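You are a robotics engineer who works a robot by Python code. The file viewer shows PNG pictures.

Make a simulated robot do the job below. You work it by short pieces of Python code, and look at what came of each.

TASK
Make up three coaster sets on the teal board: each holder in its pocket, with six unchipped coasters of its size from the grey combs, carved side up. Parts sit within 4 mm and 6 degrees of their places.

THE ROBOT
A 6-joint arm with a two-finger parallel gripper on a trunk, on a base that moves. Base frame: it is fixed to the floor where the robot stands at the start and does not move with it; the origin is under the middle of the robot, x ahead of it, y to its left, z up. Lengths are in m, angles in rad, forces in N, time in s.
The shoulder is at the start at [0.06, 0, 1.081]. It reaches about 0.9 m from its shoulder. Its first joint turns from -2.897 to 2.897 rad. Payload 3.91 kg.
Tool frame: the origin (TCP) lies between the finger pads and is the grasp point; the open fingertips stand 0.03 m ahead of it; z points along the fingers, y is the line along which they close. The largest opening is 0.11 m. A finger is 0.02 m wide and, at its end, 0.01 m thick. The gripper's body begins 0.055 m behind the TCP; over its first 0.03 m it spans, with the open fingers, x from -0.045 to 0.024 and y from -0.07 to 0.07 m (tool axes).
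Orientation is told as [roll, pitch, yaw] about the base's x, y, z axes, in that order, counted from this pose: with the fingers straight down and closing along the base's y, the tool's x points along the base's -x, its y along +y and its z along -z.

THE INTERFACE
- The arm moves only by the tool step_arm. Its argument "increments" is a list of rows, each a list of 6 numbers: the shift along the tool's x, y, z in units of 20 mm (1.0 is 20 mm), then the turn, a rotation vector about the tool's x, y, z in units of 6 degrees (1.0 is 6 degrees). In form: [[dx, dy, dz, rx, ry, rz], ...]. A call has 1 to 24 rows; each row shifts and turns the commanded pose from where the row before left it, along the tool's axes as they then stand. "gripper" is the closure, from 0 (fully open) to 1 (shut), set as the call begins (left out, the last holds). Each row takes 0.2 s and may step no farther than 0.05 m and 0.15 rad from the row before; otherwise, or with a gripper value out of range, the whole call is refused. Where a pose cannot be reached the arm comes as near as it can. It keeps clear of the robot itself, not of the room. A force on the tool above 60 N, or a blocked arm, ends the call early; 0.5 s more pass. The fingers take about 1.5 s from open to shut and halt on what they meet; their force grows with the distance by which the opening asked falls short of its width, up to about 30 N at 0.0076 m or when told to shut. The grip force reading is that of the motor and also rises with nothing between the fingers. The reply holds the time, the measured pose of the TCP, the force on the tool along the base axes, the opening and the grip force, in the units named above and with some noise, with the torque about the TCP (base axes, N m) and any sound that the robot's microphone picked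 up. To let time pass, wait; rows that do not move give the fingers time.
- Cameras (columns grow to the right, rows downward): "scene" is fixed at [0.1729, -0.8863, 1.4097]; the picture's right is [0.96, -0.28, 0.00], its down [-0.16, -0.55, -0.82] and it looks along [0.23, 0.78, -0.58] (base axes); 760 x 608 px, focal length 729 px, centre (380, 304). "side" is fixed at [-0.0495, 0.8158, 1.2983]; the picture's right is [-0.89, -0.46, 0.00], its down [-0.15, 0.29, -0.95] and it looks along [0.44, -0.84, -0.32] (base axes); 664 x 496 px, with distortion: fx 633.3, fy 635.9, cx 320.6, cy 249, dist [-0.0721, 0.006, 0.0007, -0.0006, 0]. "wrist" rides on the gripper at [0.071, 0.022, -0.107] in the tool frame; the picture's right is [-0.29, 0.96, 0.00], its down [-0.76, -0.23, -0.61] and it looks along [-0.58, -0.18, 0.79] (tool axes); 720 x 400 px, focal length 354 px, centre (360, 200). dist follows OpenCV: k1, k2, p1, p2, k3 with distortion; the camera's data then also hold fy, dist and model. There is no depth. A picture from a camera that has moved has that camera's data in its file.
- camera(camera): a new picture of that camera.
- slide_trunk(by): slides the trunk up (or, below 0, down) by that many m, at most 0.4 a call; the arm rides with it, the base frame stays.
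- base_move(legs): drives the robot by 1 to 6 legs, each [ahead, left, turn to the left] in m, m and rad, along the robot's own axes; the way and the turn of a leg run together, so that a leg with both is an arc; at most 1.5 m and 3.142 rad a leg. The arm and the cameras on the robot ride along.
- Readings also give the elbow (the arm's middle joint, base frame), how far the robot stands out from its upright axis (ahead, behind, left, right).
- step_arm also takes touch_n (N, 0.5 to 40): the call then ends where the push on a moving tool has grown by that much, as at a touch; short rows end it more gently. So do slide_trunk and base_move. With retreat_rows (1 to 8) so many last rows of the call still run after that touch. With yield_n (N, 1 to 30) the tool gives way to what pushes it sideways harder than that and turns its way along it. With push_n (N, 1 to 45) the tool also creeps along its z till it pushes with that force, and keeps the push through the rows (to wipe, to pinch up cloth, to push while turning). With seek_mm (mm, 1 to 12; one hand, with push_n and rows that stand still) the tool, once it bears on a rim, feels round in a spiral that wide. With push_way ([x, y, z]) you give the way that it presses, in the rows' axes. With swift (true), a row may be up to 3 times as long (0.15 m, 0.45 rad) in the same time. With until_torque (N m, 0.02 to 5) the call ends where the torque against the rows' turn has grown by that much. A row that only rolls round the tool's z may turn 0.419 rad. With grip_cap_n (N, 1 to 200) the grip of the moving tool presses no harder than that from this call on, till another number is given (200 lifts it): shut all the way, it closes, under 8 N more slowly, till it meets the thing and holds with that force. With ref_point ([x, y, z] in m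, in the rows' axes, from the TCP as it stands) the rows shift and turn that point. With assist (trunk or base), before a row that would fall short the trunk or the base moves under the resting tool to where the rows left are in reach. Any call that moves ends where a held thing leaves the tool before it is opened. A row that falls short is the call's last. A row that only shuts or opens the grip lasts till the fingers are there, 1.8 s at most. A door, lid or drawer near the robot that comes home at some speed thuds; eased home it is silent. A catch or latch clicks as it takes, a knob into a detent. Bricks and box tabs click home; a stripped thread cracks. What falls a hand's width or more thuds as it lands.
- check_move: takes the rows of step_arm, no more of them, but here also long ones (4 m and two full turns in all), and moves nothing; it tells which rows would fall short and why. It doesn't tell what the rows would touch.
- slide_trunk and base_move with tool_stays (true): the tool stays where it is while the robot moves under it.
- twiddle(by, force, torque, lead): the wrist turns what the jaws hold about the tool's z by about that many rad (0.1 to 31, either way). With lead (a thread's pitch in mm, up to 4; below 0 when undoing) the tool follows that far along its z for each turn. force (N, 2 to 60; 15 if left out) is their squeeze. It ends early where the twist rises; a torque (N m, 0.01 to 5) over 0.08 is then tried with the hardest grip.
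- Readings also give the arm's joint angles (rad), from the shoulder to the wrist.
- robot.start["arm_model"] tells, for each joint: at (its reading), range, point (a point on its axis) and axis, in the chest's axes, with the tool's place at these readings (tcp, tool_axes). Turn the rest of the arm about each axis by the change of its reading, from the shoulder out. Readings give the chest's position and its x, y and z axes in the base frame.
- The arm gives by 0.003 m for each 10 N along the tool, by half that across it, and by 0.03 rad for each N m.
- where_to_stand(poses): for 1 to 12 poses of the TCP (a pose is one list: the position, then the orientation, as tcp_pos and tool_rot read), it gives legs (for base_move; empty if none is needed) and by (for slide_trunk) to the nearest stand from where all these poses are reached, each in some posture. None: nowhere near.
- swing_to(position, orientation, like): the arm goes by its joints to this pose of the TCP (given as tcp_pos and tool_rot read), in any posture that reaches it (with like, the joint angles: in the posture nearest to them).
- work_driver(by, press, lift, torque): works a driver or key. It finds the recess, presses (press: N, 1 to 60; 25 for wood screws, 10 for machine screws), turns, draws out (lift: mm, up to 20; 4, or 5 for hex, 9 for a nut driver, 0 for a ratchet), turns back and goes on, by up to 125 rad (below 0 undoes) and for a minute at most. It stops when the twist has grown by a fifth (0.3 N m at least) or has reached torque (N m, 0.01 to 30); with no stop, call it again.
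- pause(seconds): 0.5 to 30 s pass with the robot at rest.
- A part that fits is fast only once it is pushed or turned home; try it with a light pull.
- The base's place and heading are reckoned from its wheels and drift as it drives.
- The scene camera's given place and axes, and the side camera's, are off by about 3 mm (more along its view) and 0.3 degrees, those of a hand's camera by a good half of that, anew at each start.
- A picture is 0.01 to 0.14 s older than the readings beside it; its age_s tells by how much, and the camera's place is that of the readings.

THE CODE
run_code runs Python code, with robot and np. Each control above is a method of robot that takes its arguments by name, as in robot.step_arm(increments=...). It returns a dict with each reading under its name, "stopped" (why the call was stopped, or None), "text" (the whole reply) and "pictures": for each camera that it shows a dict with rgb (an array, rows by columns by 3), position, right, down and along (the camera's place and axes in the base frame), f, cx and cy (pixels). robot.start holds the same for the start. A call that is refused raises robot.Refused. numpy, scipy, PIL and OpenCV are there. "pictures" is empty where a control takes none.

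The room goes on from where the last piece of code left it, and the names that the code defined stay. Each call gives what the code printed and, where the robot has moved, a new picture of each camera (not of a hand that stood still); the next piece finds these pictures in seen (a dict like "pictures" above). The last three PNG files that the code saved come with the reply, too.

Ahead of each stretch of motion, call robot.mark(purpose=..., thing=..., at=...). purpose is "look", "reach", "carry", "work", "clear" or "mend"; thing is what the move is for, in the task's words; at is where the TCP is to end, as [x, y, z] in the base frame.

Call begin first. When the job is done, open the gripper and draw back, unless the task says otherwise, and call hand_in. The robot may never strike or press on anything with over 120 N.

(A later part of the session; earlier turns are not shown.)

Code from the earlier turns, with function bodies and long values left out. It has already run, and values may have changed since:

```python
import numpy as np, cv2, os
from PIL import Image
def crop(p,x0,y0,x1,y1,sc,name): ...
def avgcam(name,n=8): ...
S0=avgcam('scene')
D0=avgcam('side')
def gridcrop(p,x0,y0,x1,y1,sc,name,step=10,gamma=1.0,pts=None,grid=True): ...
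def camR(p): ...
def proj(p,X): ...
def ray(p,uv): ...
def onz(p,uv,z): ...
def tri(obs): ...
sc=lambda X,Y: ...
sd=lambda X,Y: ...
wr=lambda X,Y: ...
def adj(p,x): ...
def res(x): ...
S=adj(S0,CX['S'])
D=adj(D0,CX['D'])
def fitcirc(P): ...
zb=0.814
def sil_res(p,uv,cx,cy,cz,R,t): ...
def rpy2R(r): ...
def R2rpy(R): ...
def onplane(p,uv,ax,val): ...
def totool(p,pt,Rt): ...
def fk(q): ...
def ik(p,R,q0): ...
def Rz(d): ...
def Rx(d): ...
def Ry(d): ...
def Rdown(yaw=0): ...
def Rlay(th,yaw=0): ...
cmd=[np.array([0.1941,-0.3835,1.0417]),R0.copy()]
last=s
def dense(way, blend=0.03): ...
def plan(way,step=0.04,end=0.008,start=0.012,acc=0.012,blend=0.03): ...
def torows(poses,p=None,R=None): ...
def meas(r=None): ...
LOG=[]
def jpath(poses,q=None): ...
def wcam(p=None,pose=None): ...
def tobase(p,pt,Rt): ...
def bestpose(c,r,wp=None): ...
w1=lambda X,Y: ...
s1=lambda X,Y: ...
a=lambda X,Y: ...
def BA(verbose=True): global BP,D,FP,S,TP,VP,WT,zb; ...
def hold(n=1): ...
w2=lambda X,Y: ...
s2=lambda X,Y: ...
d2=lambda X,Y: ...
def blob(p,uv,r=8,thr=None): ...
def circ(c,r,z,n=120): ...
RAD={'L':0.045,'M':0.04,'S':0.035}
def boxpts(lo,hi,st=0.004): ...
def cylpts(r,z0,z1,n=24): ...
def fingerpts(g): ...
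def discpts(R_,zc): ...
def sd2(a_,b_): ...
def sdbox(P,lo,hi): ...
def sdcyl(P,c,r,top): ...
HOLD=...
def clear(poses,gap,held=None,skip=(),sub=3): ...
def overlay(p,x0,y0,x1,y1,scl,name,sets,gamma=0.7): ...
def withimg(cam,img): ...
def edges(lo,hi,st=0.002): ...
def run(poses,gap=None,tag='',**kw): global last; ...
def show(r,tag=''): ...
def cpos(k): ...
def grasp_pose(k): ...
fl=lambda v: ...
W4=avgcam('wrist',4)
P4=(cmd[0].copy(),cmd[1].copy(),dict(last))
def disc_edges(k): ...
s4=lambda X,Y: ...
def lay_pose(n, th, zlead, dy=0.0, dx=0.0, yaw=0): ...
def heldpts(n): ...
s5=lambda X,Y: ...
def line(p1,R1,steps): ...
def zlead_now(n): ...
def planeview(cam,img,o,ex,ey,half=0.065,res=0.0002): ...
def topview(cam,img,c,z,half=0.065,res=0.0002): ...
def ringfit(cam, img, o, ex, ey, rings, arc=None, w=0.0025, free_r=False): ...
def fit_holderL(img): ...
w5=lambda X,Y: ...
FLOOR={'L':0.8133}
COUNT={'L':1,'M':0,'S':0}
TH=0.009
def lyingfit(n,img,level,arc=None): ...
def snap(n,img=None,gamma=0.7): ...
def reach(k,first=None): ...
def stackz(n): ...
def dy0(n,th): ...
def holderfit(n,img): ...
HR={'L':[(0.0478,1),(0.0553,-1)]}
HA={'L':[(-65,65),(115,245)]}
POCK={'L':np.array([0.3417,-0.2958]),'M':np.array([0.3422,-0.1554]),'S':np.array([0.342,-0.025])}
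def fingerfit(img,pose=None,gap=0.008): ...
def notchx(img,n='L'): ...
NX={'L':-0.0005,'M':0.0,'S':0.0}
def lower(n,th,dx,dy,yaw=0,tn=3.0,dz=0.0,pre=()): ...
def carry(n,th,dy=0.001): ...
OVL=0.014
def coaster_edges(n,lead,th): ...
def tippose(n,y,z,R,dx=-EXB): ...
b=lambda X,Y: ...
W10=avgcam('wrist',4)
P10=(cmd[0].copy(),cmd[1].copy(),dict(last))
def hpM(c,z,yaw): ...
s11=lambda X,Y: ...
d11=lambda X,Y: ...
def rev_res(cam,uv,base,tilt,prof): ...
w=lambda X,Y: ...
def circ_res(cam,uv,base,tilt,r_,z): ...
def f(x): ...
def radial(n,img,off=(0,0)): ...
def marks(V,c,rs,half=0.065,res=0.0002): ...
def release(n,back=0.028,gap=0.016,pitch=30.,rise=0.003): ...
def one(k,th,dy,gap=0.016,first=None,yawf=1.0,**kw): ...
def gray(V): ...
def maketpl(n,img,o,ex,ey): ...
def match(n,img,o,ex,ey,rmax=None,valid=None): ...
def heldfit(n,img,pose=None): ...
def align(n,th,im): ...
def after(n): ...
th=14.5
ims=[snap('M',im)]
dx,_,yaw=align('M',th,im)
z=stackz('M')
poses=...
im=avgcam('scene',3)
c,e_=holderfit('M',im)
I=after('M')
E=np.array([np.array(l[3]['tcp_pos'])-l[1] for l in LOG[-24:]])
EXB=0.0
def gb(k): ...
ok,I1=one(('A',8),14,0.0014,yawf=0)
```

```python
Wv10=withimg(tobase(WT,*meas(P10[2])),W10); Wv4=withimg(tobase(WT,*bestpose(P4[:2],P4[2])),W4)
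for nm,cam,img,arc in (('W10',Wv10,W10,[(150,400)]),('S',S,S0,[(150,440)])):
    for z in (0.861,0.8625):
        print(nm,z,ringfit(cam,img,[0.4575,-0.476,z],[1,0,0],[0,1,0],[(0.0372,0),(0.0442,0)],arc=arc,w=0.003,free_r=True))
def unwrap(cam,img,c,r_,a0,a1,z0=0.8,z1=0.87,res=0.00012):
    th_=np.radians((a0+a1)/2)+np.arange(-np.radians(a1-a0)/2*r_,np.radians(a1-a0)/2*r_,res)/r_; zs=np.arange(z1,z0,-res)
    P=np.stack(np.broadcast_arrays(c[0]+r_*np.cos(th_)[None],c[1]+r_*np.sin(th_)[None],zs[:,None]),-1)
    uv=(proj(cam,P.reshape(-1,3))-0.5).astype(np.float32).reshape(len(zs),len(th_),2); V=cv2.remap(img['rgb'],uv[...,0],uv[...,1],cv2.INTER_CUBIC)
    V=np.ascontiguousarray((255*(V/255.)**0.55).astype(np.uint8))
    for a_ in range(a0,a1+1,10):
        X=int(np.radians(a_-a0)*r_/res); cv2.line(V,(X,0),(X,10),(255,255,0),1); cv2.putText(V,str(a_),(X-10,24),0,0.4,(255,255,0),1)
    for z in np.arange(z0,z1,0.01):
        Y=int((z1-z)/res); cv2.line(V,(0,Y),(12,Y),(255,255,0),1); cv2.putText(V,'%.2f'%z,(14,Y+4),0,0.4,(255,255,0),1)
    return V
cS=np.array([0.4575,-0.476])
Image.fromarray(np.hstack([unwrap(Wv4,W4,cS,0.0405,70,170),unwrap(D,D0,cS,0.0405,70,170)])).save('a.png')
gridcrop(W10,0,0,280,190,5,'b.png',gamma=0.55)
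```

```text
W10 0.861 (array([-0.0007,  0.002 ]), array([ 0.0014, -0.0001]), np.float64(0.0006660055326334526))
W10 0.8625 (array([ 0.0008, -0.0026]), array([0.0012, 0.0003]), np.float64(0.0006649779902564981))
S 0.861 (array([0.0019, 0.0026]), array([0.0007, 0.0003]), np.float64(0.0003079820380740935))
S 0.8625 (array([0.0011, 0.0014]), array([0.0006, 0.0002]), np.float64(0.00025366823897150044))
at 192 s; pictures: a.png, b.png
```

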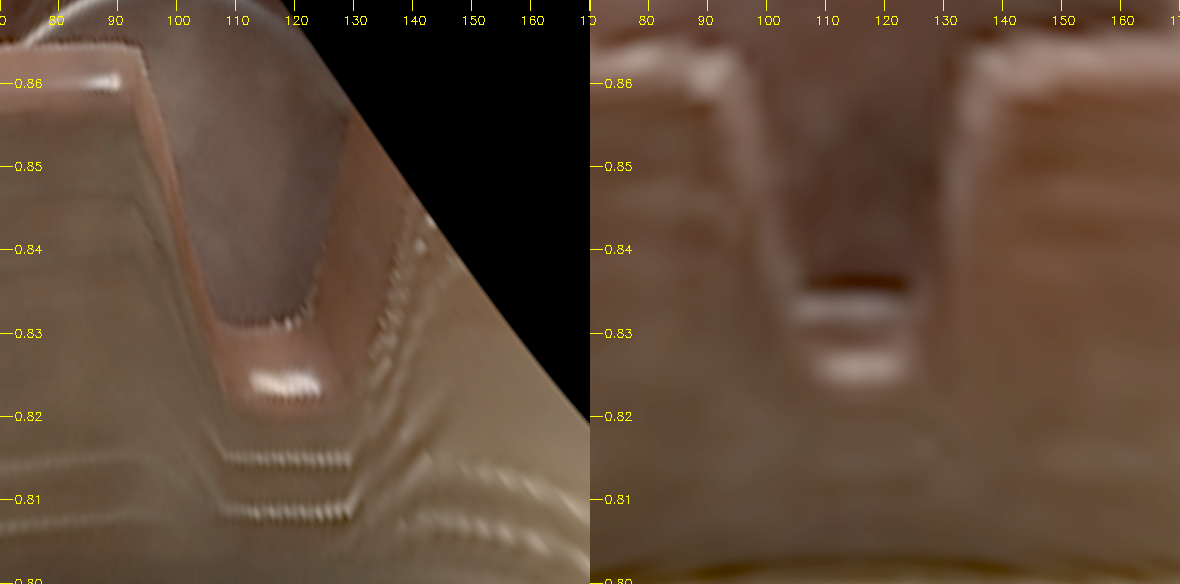

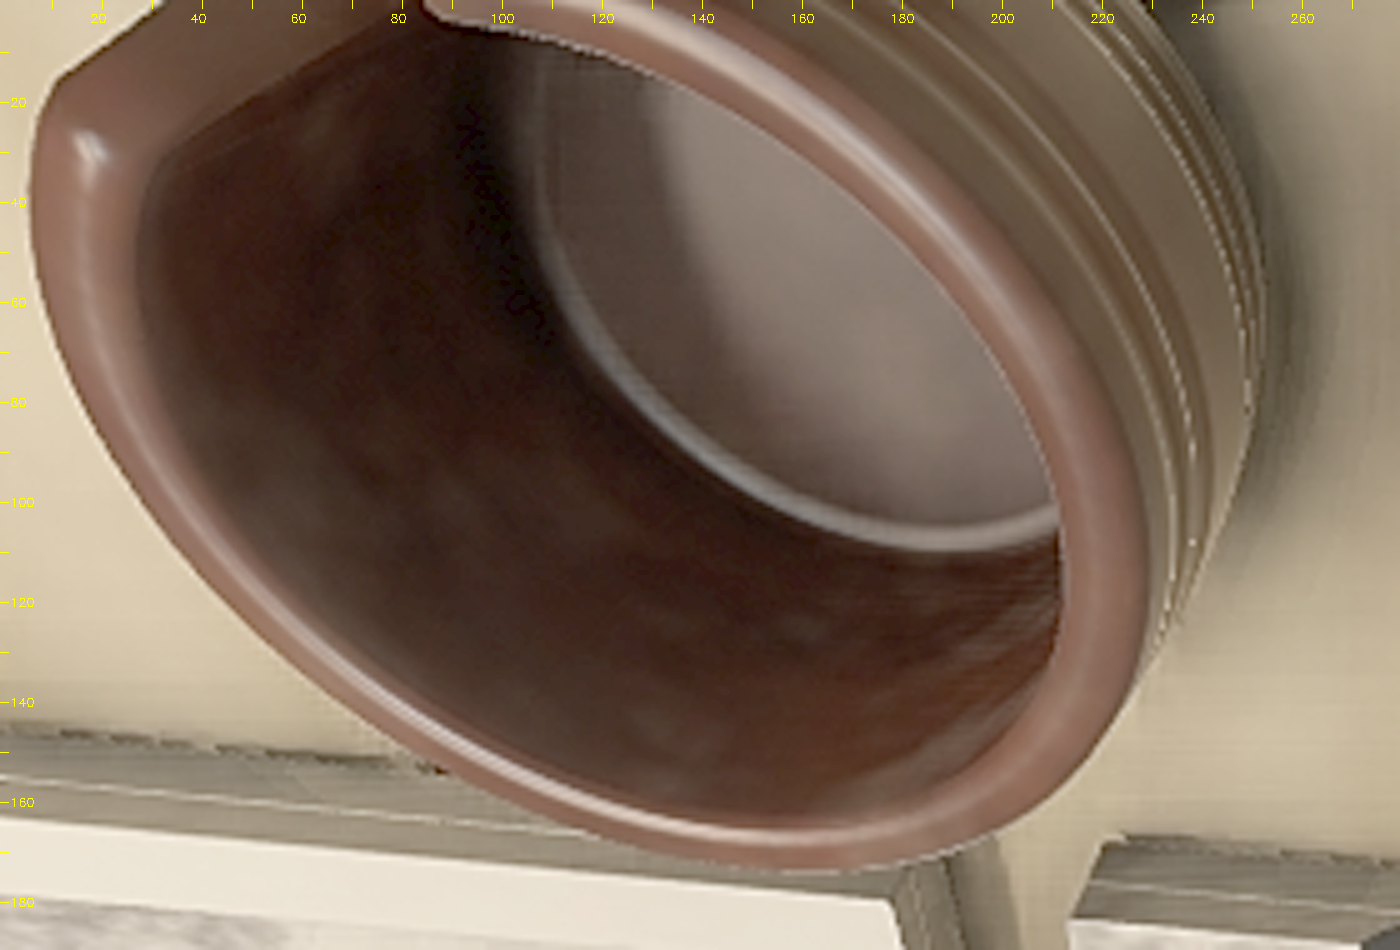

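```python
cS=np.array([0.458,-0.4755]); HOLD['S']['c']=cS
ang=205.; u=np.array([np.cos(np.radians(ang)),np.sin(np.radians(ang)),0]); RS=Rdown(ang-270)
gS=np.r_[cS,0.857]+u*0.0403; preS=gS+[0,0,0.055]
poses=plan([(cmd[0]+[0,0.004,0.06],cmd[1],0.03),(preS+[0,0,0.045],RS,0.04),(preS,RS)],end=0.003,acc=0.009)
c=clear([tuple(cmd)]+poses,0.034,skip=('table',)); c2=clear(poses[2:],0.034,skip=('table',)); print(len(poses),c,c2,np.abs(np.diff(jpath(poses),axis=0)).max(0))
assert c2[0][0]>8 and c[0][0]>0
robot.mark(purpose='reach',thing='small holder',at=fl(gS))
r=run(poses,gap=0.034,tag='preS')
W15=avgcam('wrist',4); P15=(cmd[0].copy(),cmd[1].copy(),dict(last))
Wv=withimg(tobase(WT,*bestpose(cmd,last)),W15)
overlay(Wv,290,0,600,230,4,'a.png',[(circ(cS,0.0375,0.861),(0,0,255)),(circ(cS,0.0445,0.861),(0,255,0))],gamma=0.55)
```

```text
18 [(4.2, 'M'), (19.0, 'S'), (46.1, 'L'), (47.0, 'board')] [(19.0, 'S'), (45.3, 'M'), (46.1, 'L'), (75.2, ('A', 9))] [0.1481 0.1022 0.     0.1766 0.1506 0.1117 0.1377 0.    ]
preS t 195.8 tcp [ 0.4197 -0.4933  0.9123] err [-1.8 -0.8  0.3] deg [-0.1  0.2 -0. ] F [-0.2, 0.6, 0.3] gap 0.0337 gf 0.1 trunk 1.0816
at 196 s; pictures: scene, wrist, side, a.png
```

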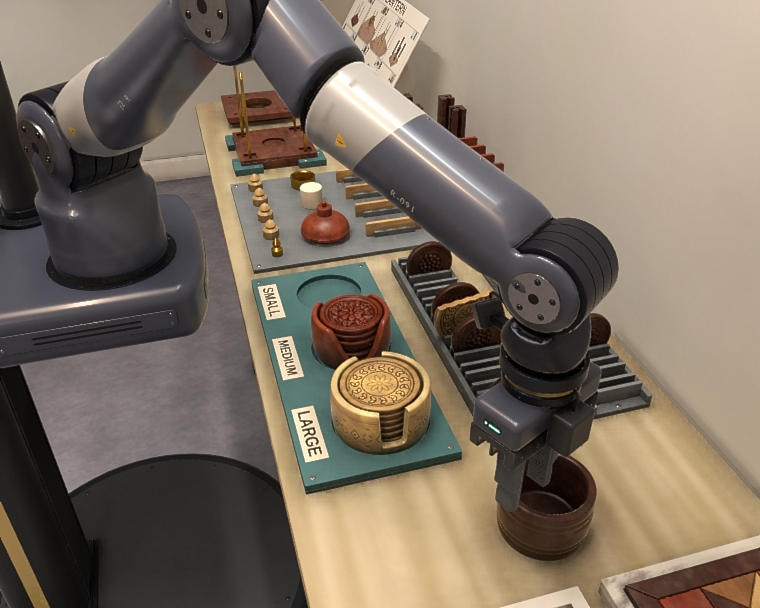

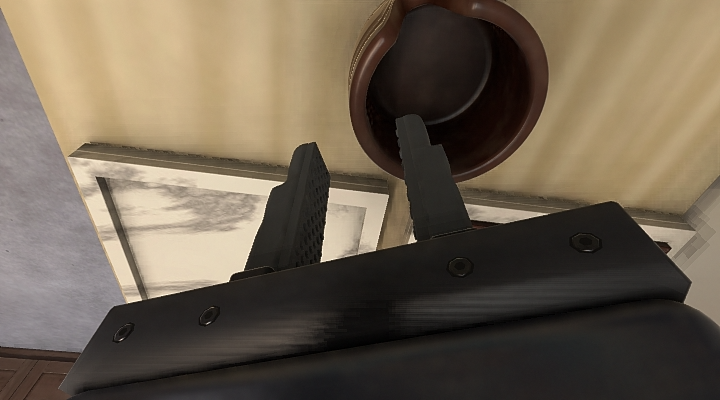

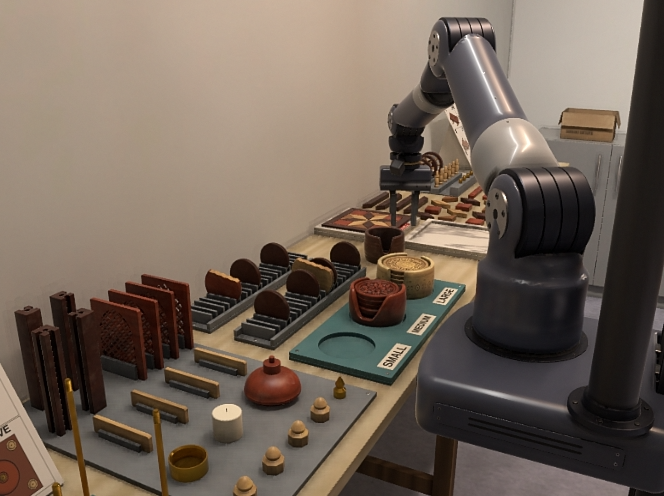

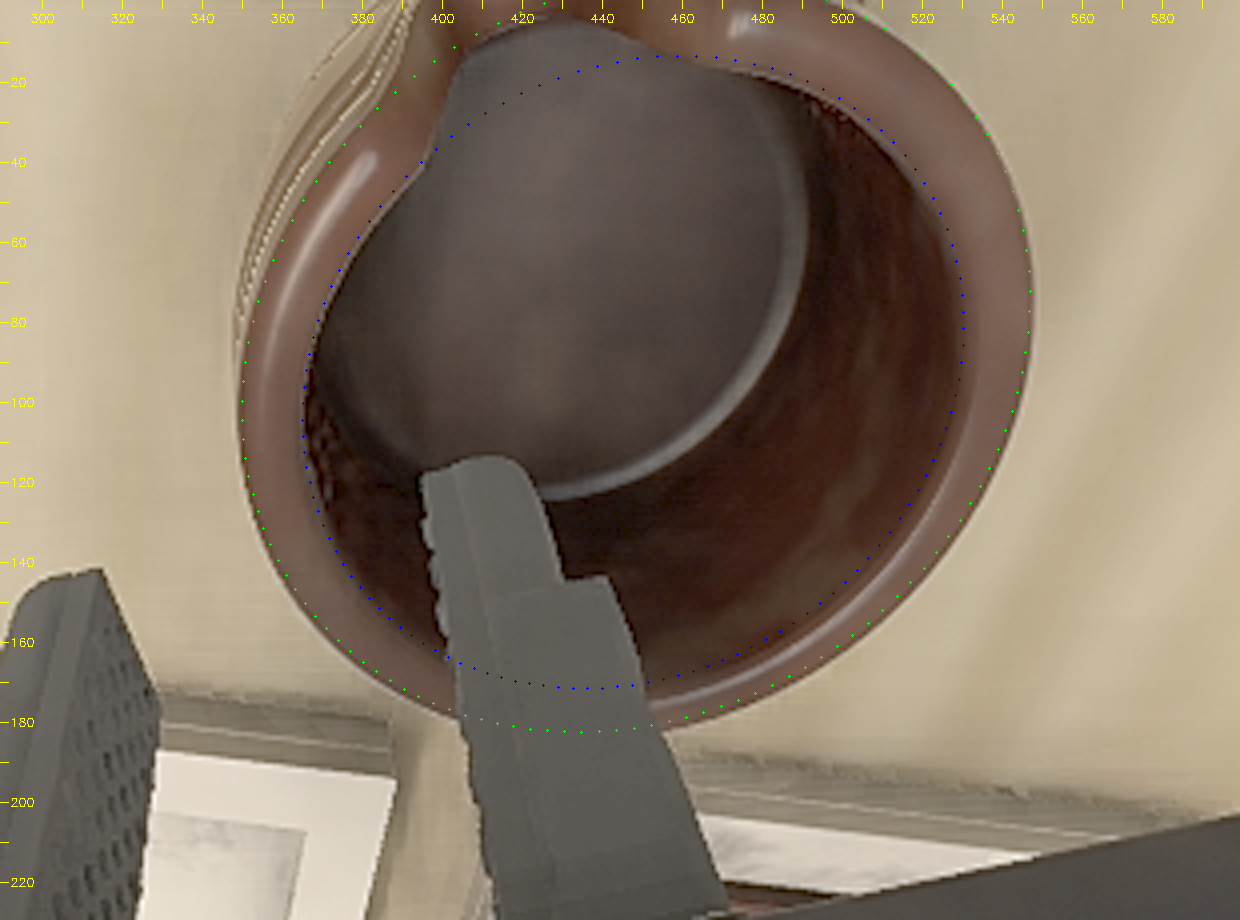

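```python
w=lambda X,Y:np.array([290+X/4,Y/4])
P=onz(Wv,[w(425,165),w(700,66),w(378,150),w(733,25)],0.861)[:,:2]-cS; an=np.degrees(np.arctan2(P[:,1],P[:,0])); print(an,np.linalg.norm(P,axis=1))
r=run(plan([(gS+[0.0008,0.0003,0],RS)],step=0.025,end=0.004,acc=0.008),tag='down'); assert not r['stopped'] and np.linalg.norm(r['wrist_force'])<4
r=run(hold(1),gap=0.0,tag='grip'); assert 0.004<r['finger_gap']<0.012
rin=np.sqrt(0.0375**2-0.01**2)+r['finger_gap']/2+0.0008; print(rin)
offS=u*rin+[0,0,0.057]; RG=cmd[1].copy()
def hpS(c,z,yaw): return (np.r_[c,z]+Rz(yaw)@offS,Rz(yaw)@RG)
heldS=(np.vstack([cylpts(0.045,0,0.062,36),circ((0,0),0.03,0,12)])-offS)@RG
HS=HOLD.pop('S'); o_=ringfit(S,S0,np.r_[POCK['S'],zb],[1,0,0],[0,1,0],[(0.0463,1)],arc=[(-10,170)],free_r=True); o2=ringfit(D,D0,np.r_[POCK['S'],zb],[1,0,0],[0,1,0],[(0.0463,1)],arc=[(200,380)],w=0.004,free_r=True); print(o_,o2)
POCK['S']=POCK['S']+0.5*(o_[0]+o2[0]); pS=POCK['S']; print(pS)
way=[hpS(cS,0.905,0)+(0.04,),hpS(0.5*(cS+pS),0.91,-12)+(0.05,),hpS(pS,0.90,-25)+(0.035,),hpS(pS,0.822,-25)]
poses=plan(way,end=0.003,acc=0.009,start=0.008)
c=clear([tuple(cmd)]+poses,0.01,heldS,skip=('table',)); print(len(poses),c,np.abs(np.diff(jpath(poses),axis=0)).max(0)); assert c[0][0]>7
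robot.mark(purpose='carry',thing='small holder',at=fl(hpS(pS,0.806,-25)[0]))
r=run(poses,tag='over pocket')
W16=avgcam('wrist',4); S16=avgcam('scene',4); D16=avgcam('side',4); P16=(cmd[0].copy(),cmd[1].copy(),dict(last))
sets=[(circ(pS,0.0375,0.883),(0,0,255)),(circ(pS,0.0445,0.883),(0,255,0)),(circ(pS,0.0463,zb),(255,0,255))]
A_=overlay(withimg(S,S16),280,215,375,320,8,'b.png',sets,gamma=0.55); B_=overlay(withimg(D,D16),305,281,390,365,10,'b.png',sets,gamma=0.55)
Image.fromarray(np.hstack([A_,B_])).save('b.png')
Wv=withimg(tobase(WT,*bestpose(cmd,last)),W16); overlay(Wv,260,0,700,300,3,'a.png',sets,gamma=0.55)
```

```text
[140.7452  95.1266 144.4386  91.7364] [0.037  0.0366 0.0415 0.0405]
down t 198.0 tcp [ 0.4211 -0.4916  0.8562] err [-1.2  0.6 -0.8] deg [-0.1  0.2  0.1] F [0.5, -0.1, -1.0] gap 0.0337 gf 0.1 trunk 1.0816  
grip t 198.7 tcp [ 0.422  -0.4917  0.8572] err [-0.3  0.5  0.2] deg [-0.1  0.2  0.1] F [0.1, -0.4, 0.4] gap 0.0074 gf 29.5 trunk 1.0816  ['mean force: [-0.06, -0.22, -0.25]']
0.0406420807370024
(array([-0.0002, -0.0005]), array([0.0004]), np.float64(0.00021643145308927376)) (array([-0.0004, -0.0005]), array([0.0004]), np.float64(0.00035797360391536274))
[ 0.3417 -0.0255]
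21 [(9.0, 'board'), (29.5, 'M'), (34.8, ('A', 9)), (37.4, ('A', 5))] [0.1225 0.102  0.     0.1692 0.0001 0.1236 0.1582 0.    ]
over pocket t 204.0 tcp [ 0.3021 -0.0259  0.8799] err [ 1.  -0.4  0.9] deg [0.2 0.1 0.2] F [0.8, 0.4, -1.1] gap 0.007 gf 29.9 trunk 1.0812
at 204 s; pictures: scene, wrist, side, b.png, a.png
```

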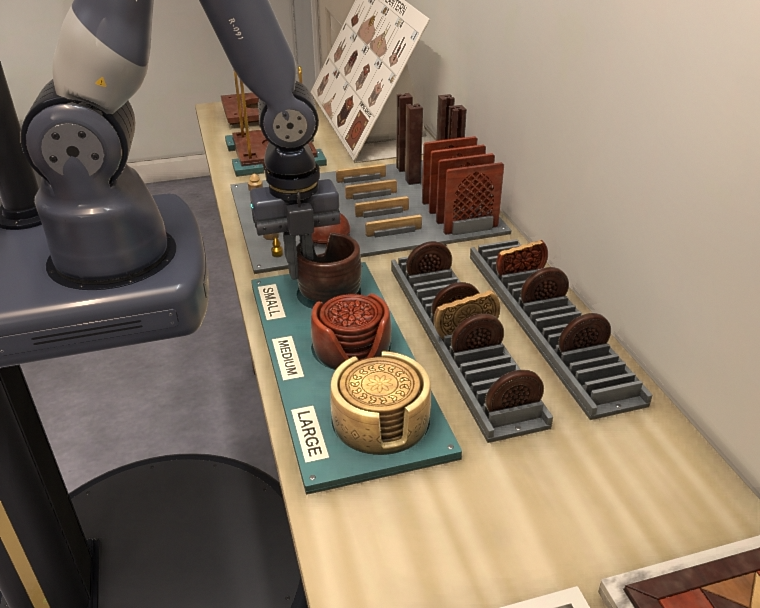

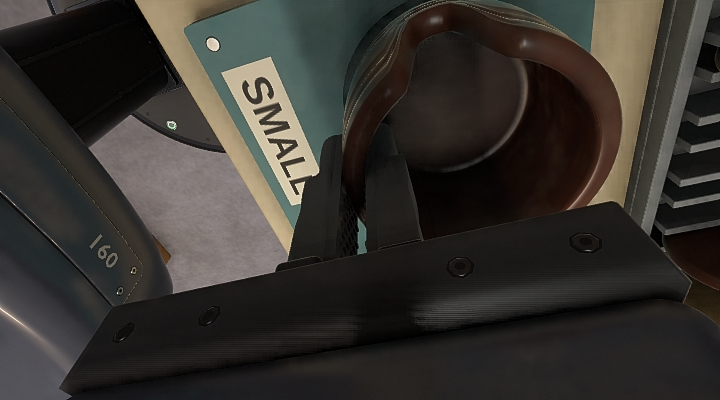

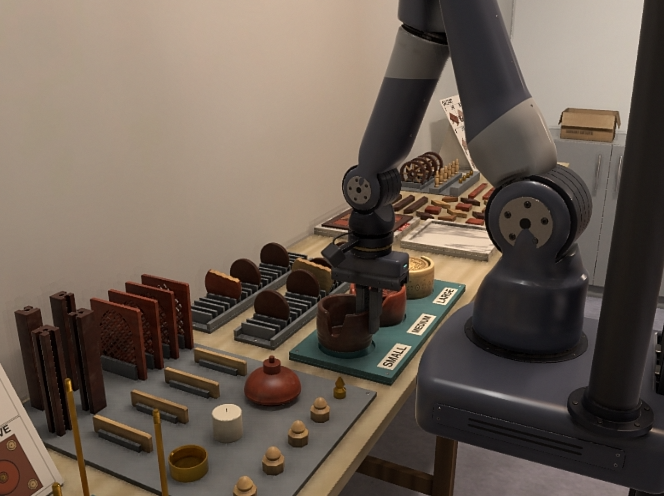

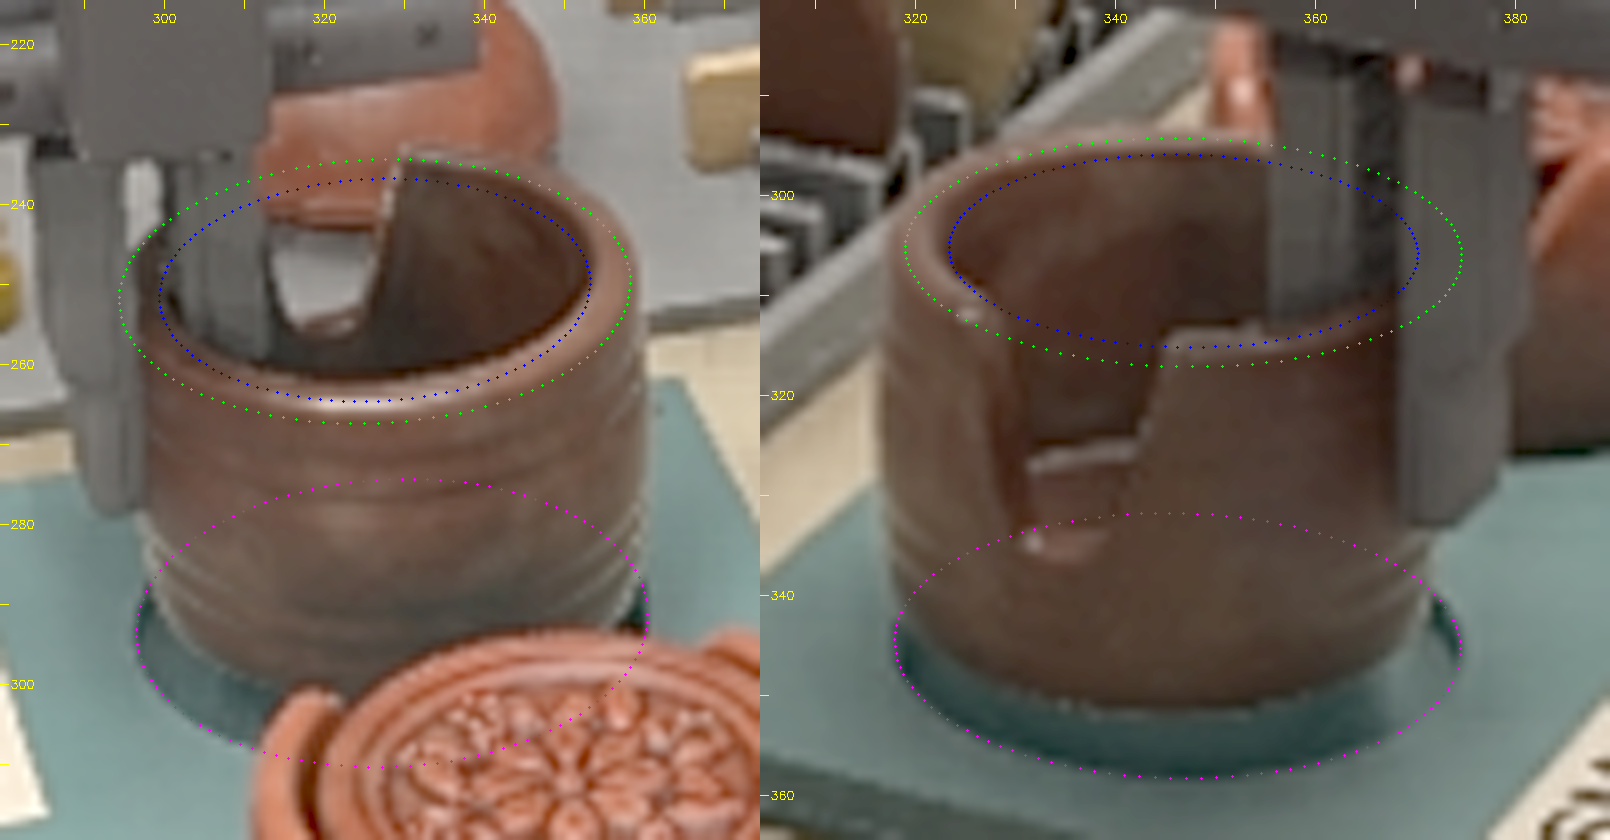

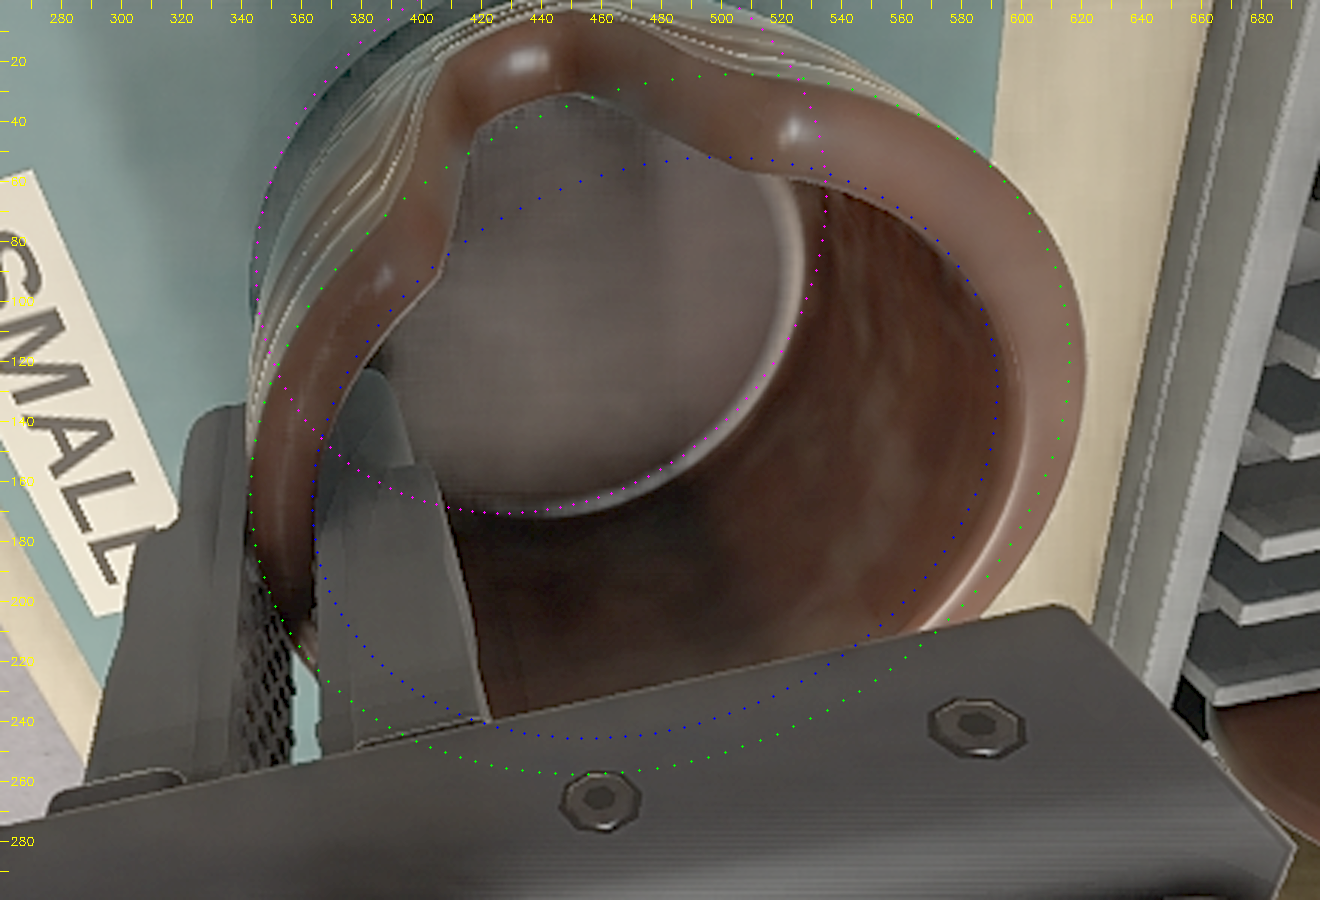

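```python
res_={}
for z in (0.884,0.885,0.886,0.887):
    a_=ringfit(S,S16,np.r_[pS,z],[1,0,0],[0,1,0],[(0.0372,1)],arc=[(215,420)],w=0.004,free_r=True); b_=ringfit(D,D16,np.r_[pS,z],[1,0,0],[0,1,0],[(0.0372,1)],arc=[(265,410),(115,140)],w=0.004,free_r=True); c_=ringfit(Wv,W16,np.r_[pS,z],[1,0,0],[0,1,0],[(0.0447,0)],arc=[(-30,50)],w=0.003)
    print(z,a_[:2],b_[:2],c_[0]); res_[z]=(a_[0],b_[0])
zbest=min(res_,key=lambda z:abs(res_[z][0][1]-res_[z][1][1])); off=0.5*(res_[zbest][0]+res_[zbest][1]); print(zbest,off)
assert np.linalg.norm(off)<0.0035
cnow=pS-off*0.9
poses=[hpS(pS-off*0.9*f_,z,-25-3*f_) for f_,z in [(0.5,0.82),(1,0.816),(1,0.812),(1,0.809),(1,0.807),(1,0.8055),(1,0.804),(1,0.8025)]]
r=run(poses,tag='set',touch_n=2.5)
S17=avgcam('scene',4); D17=avgcam('side',4)
sets=[(circ(pS,0.0375,0.868),(0,0,255)),(circ(pS,0.0445,0.868),(0,255,0)),(circ(pS,0.0463,zb),(255,0,255))]
A_=overlay(withimg(S,S17),280,215,375,320,8,'b.png',sets,gamma=0.55); B_=overlay(withimg(D,D17),305,281,390,365,10,'b.png',sets,gamma=0.55)
Image.fromarray(np.hstack([A_,B_])).save('b.png')
```

```text
0.884 (array([0.0013, 0.0043]), array([0.0012])) (array([ 0.0041, -0.0008]), array([-0.0004])) [ 0.0012 -0.0017]
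0.885 (array([0.001 , 0.0025]), array([0.001])) (array([0.0032, 0.0011]), array([-0.0005])) [ 0.0005 -0.001 ]
0.886 (array([0.0007, 0.0009]), array([0.0009])) (array([0.0023, 0.0034]), array([-0.0007])) [-0.0001 -0.0003]
0.887 (array([ 0.0003, -0.0007]), array([0.0009])) (array([0.0013, 0.0054]), array([-0.0008])) [-0.0008  0.0004]
0.885 [0.0021 0.0018]
set t 206.0 tcp [ 0.2997 -0.0232  0.8619] err [ 0.4  1.8 -0. ] deg [0.  0.1 0.2] F [-0.2, 0.3, -0.8] gap 0.007 gf 30.1 trunk 1.0811 STOP stopped in row 8: the force on the tool changed by as much as was aske
at 206 s; pictures: scene, wrist, side, b.png
```

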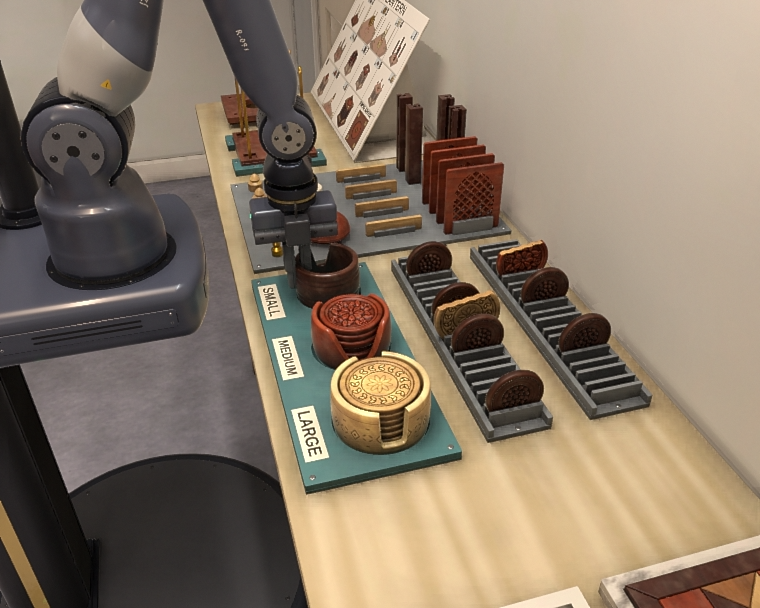

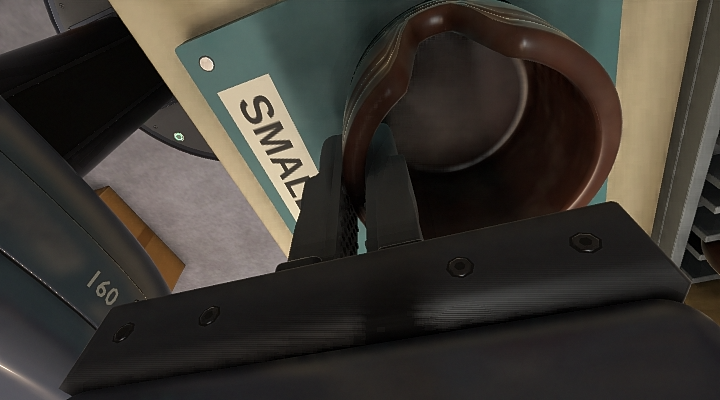

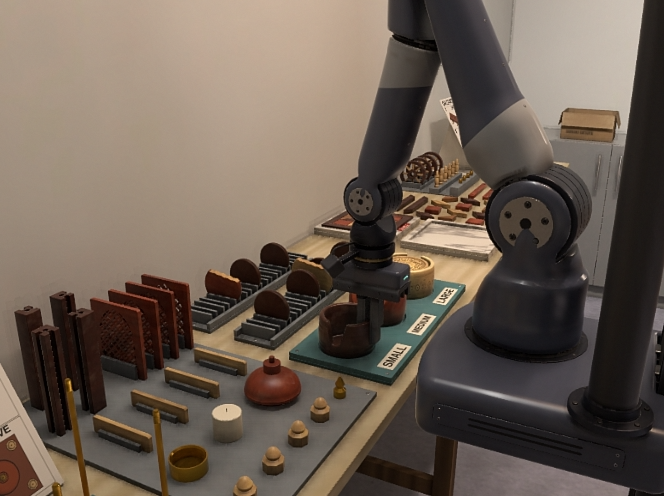

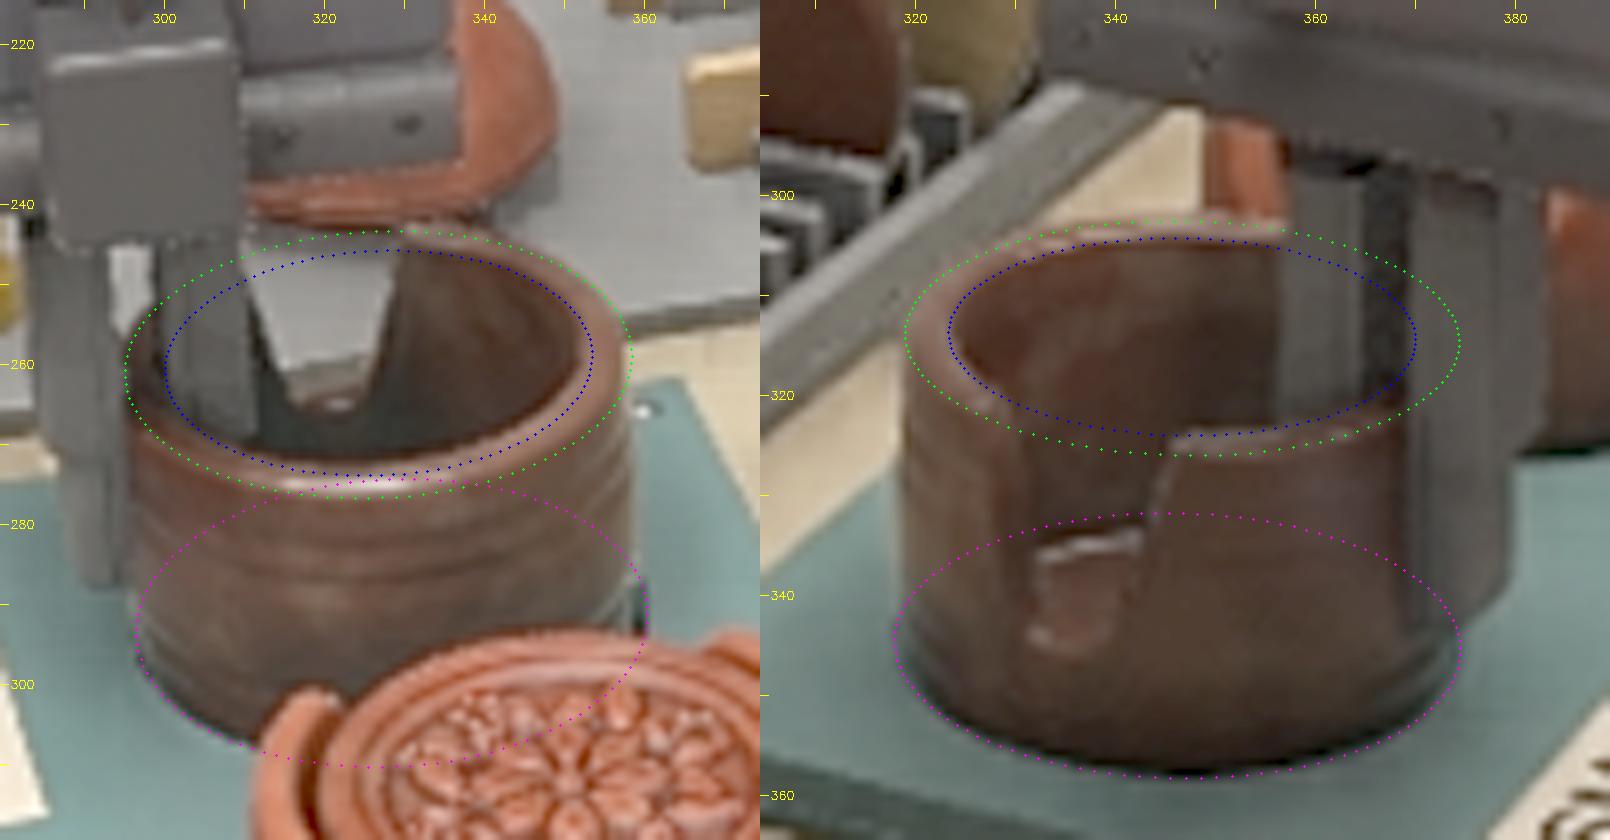

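```python
HOLD['S']=dict(c=pS.copy(),ro=0.045,ri=0.0375,top=0.8685); FLOOR['S']=0.8138
HR['S']=[(0.0378,1)]; HA['S']=[(215,420)]
cS2=holderfit('S',S17)[0]; print((cS2-pS)*1000)
def notchprof(img,c,zs=np.arange(0.842,0.8661,0.004)):
    out=[]
    for z in zs:
        an=np.radians(np.linspace(-32,32,257)); P=np.c_[c[0]+0.0375*np.sin(an),c[1]+0.0375*np.cos(an),np.full(257,z)]
        uv=(proj(S,P)-0.5).astype(np.float32).reshape(1,-1,2); v=cv2.remap(img['rgb'].astype(np.float32),uv[...,0],uv[...,1],cv2.INTER_CUBIC)[0].sum(1)
        d=np.gradient(cv2.GaussianBlur(v[None],(9,1),2)[0]); i1=d[:110].argmax(); i2=146+d[146:].argmin()
        out.append((z,P[i1,0]-c[0],P[i2,0]-c[0],P[i2,0]-P[i1,0],np.degrees(an[i2]-an[i1])/2))
    return np.array(out)
print(notchprof(S17,cS2))
def halfang(z): return np.radians(np.interp(z,[0.833,0.8665],[11.5,20.5]))
def notch_margin(th,dy,zlead,gap,ovl=OVL):
    # least sideways clearance of the lower finger in the notch, mm
    a_=np.radians(th); best=9
    for s0,s1,t in ((0.07-ovl,0.07-ovl+0.027,0.010),(0.07-ovl+0.026,0.13,0.015)):
        s_=np.linspace(s0,s1,200)[:,None]; tt=np.linspace(0,t,12)[None]+(gap-0.009)/2
        y=-0.035+dy+s_*np.cos(a_)+tt*np.sin(a_); z=zlead+s_*np.sin(a_)-tt*np.cos(a_); r_=np.hypot(y,0.01)
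        m=(r_>0.0373)&(r_<0.0455)&(z<0.8685)
        if m.any(): best=min(best,(y[m]*np.tan(halfang(z[m]))-0.01).min())
    return best*1000
def front_dy(th,lat=0.0): 
    a_=np.radians(th); sm=np.sin(a_)*np.sqrt((0.0375-lat)**2-0.035**2)
    if sm*0.035*np.cos(a_)/(0.035*np.sin(a_))**2>1: sm=0.0375-0.035*np.cos(a_)-lat**2/0.005
    return 0.035*(1-np.cos(a_))+0.009*np.sin(a_)-sm
for k_ in range(6):
    z=0.8138+0.009*k_; row=[]
    for th in range(15,56):
        dy=front_dy(th,0.0005)+0.0005; m=notch_margin(th,dy,z,0.013)
        row.append((th,round(dy*1000,1),round(m,1)))
    print(k_,[next((r_ for r_ in row if r_[2]>=mm),None) for mm in (0.5,1.2,1.8,2.5,50)])
```

```text
[-1.7433  3.0306]
[[ 0.842  -0.0081  0.008   0.0161 12.375 ]
 [ 0.846  -0.0094  0.0091  0.0185 14.25  ]
 [ 0.85   -0.0103  0.0099  0.0202 15.625 ]
 [ 0.854  -0.0113  0.011   0.0222 17.25  ]
 [ 0.858  -0.0121  0.0124  0.0244 19.    ]
 [ 0.862  -0.0131  0.0122  0.0253 19.75  ]
 [ 0.866  -0.014   0.0134  0.0275 21.5   ]]
0 [(39, np.float64(6.4), np.float64(0.5)), (42, np.float64(7.5), np.float64(1.2)), (44, np.float64(8.2), np.float64(1.8)), (47, np.float64(9.4), np.float64(2.7)), (53, np.float64(12.0), 9000)]
1 [(33, np.float64(4.5), np.float64(0.7)), (36, np.float64(5.4), np.float64(1.4)), (38, np.float64(6.1), np.float64(1.9)), (41, np.float64(7.1), np.float64(2.7)), (46, np.float64(9.0), 9000)]
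2 [(25, np.float64(2.5), np.float64(0.5)), (29, np.float64(3.4), np.float64(1.4)), (31, np.float64(4.0), np.float64(1.9)), (34, np.float64(4.8), np.float64(2.6)), (39, np.float64(6.4), 9000)]
3 [(18, np.float64(0.8), np.float64(0.5)), (21, np.float64(1.7), np.float64(1.2)), (24, np.float64(2.3), np.float64(1.9)), (27, np.float64(3.0), np.float64(2.6)), (33, np.float64(4.5), 9000)]
4 [(15, np.float64(0.4), np.float64(1.5)), (15, np.float64(0.4), np.float64(1.5)), (17, np.float64(0.7), np.float64(2.0)), (20, np.float64(1.6), np.float64(2.7)), (26, np.float64(2.7), 9000)]
5 [(15, np.float64(0.4), np.float64(3.2)), (15, np.float64(0.4), np.float64(3.2)), (15, np.float64(0.4), np.float64(3.2)), (15, np.float64(0.4), np.float64(3.2)), (18, np.float64(0.8), 9000)]
at 206 s; pictures: none, as the robot has not moved
```

```python
def rimfit2(imS,imD,c0):
    def f(x):
        return None
    out=[]
    for z in (0.867,0.868,0.869,0.870):
        a_=ringfit(S,imS,np.r_[c0,z],[1,0,0],[0,1,0],[(0.0375,1),(0.0445,0)],arc=[(-40,65)],w=0.003); a2=ringfit(S,imS,np.r_[c0,z],[1,0,0],[0,1,0],[(0.0375,1)],arc=[(215,425)],w=0.004,free_r=True)
        b_=ringfit(D,imD,np.r_[c0,z],[1,0,0],[0,1,0],[(0.0375,1)],arc=[(275,410),(115,135)],w=0.004,free_r=True)
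        print(z,(a_[0]*1000).round(1),(a2[0]*1000).round(1),a2[1],(b_[0]*1000).round(1),b_[1])
rimfit2(S17,D17,pS)
W17=avgcam('wrist',4)
g_=lambda V:(255*(V/255.)**0.5).astype(np.uint8)
Image.fromarray(np.hstack([marks(topview(S,S17,pS,0.8685),(0,0),[0.0375,0.0445]),marks(topview(S,S17,pS,zb),(0,0),[0.0465]),marks(topview(D,D17,pS,zb),(0,0),[0.0465])])).save('a.png')
Wv=withimg(tobase(WT,*meas()),W17); overlay(Wv,320,0,480,130,8,'b.png',[(circ(pS,0.0465,zb),(255,0,255)),(circ(pS,0.0445,zb),(0,255,0))],gamma=0.45)
```

```text
0.867 [-0.1  5.1] [-1.1  5.4] [0.0006] [ 1.1 -3.1] [-0.0001]
0.868 [-0.5  3.6] [-1.4  3.8] [0.0006] [ 0.2 -1.1] [-0.0002]
0.869 [-0.8  1.9] [-1.7  2.2] [0.0005] [-0.8  0.8] [-0.0002]
0.87 [-1.2  0.3] [-2.1  0.6] [0.0005] [-1.7  2.8] [-0.0003]
at 206 s; pictures: a.png, b.png
```

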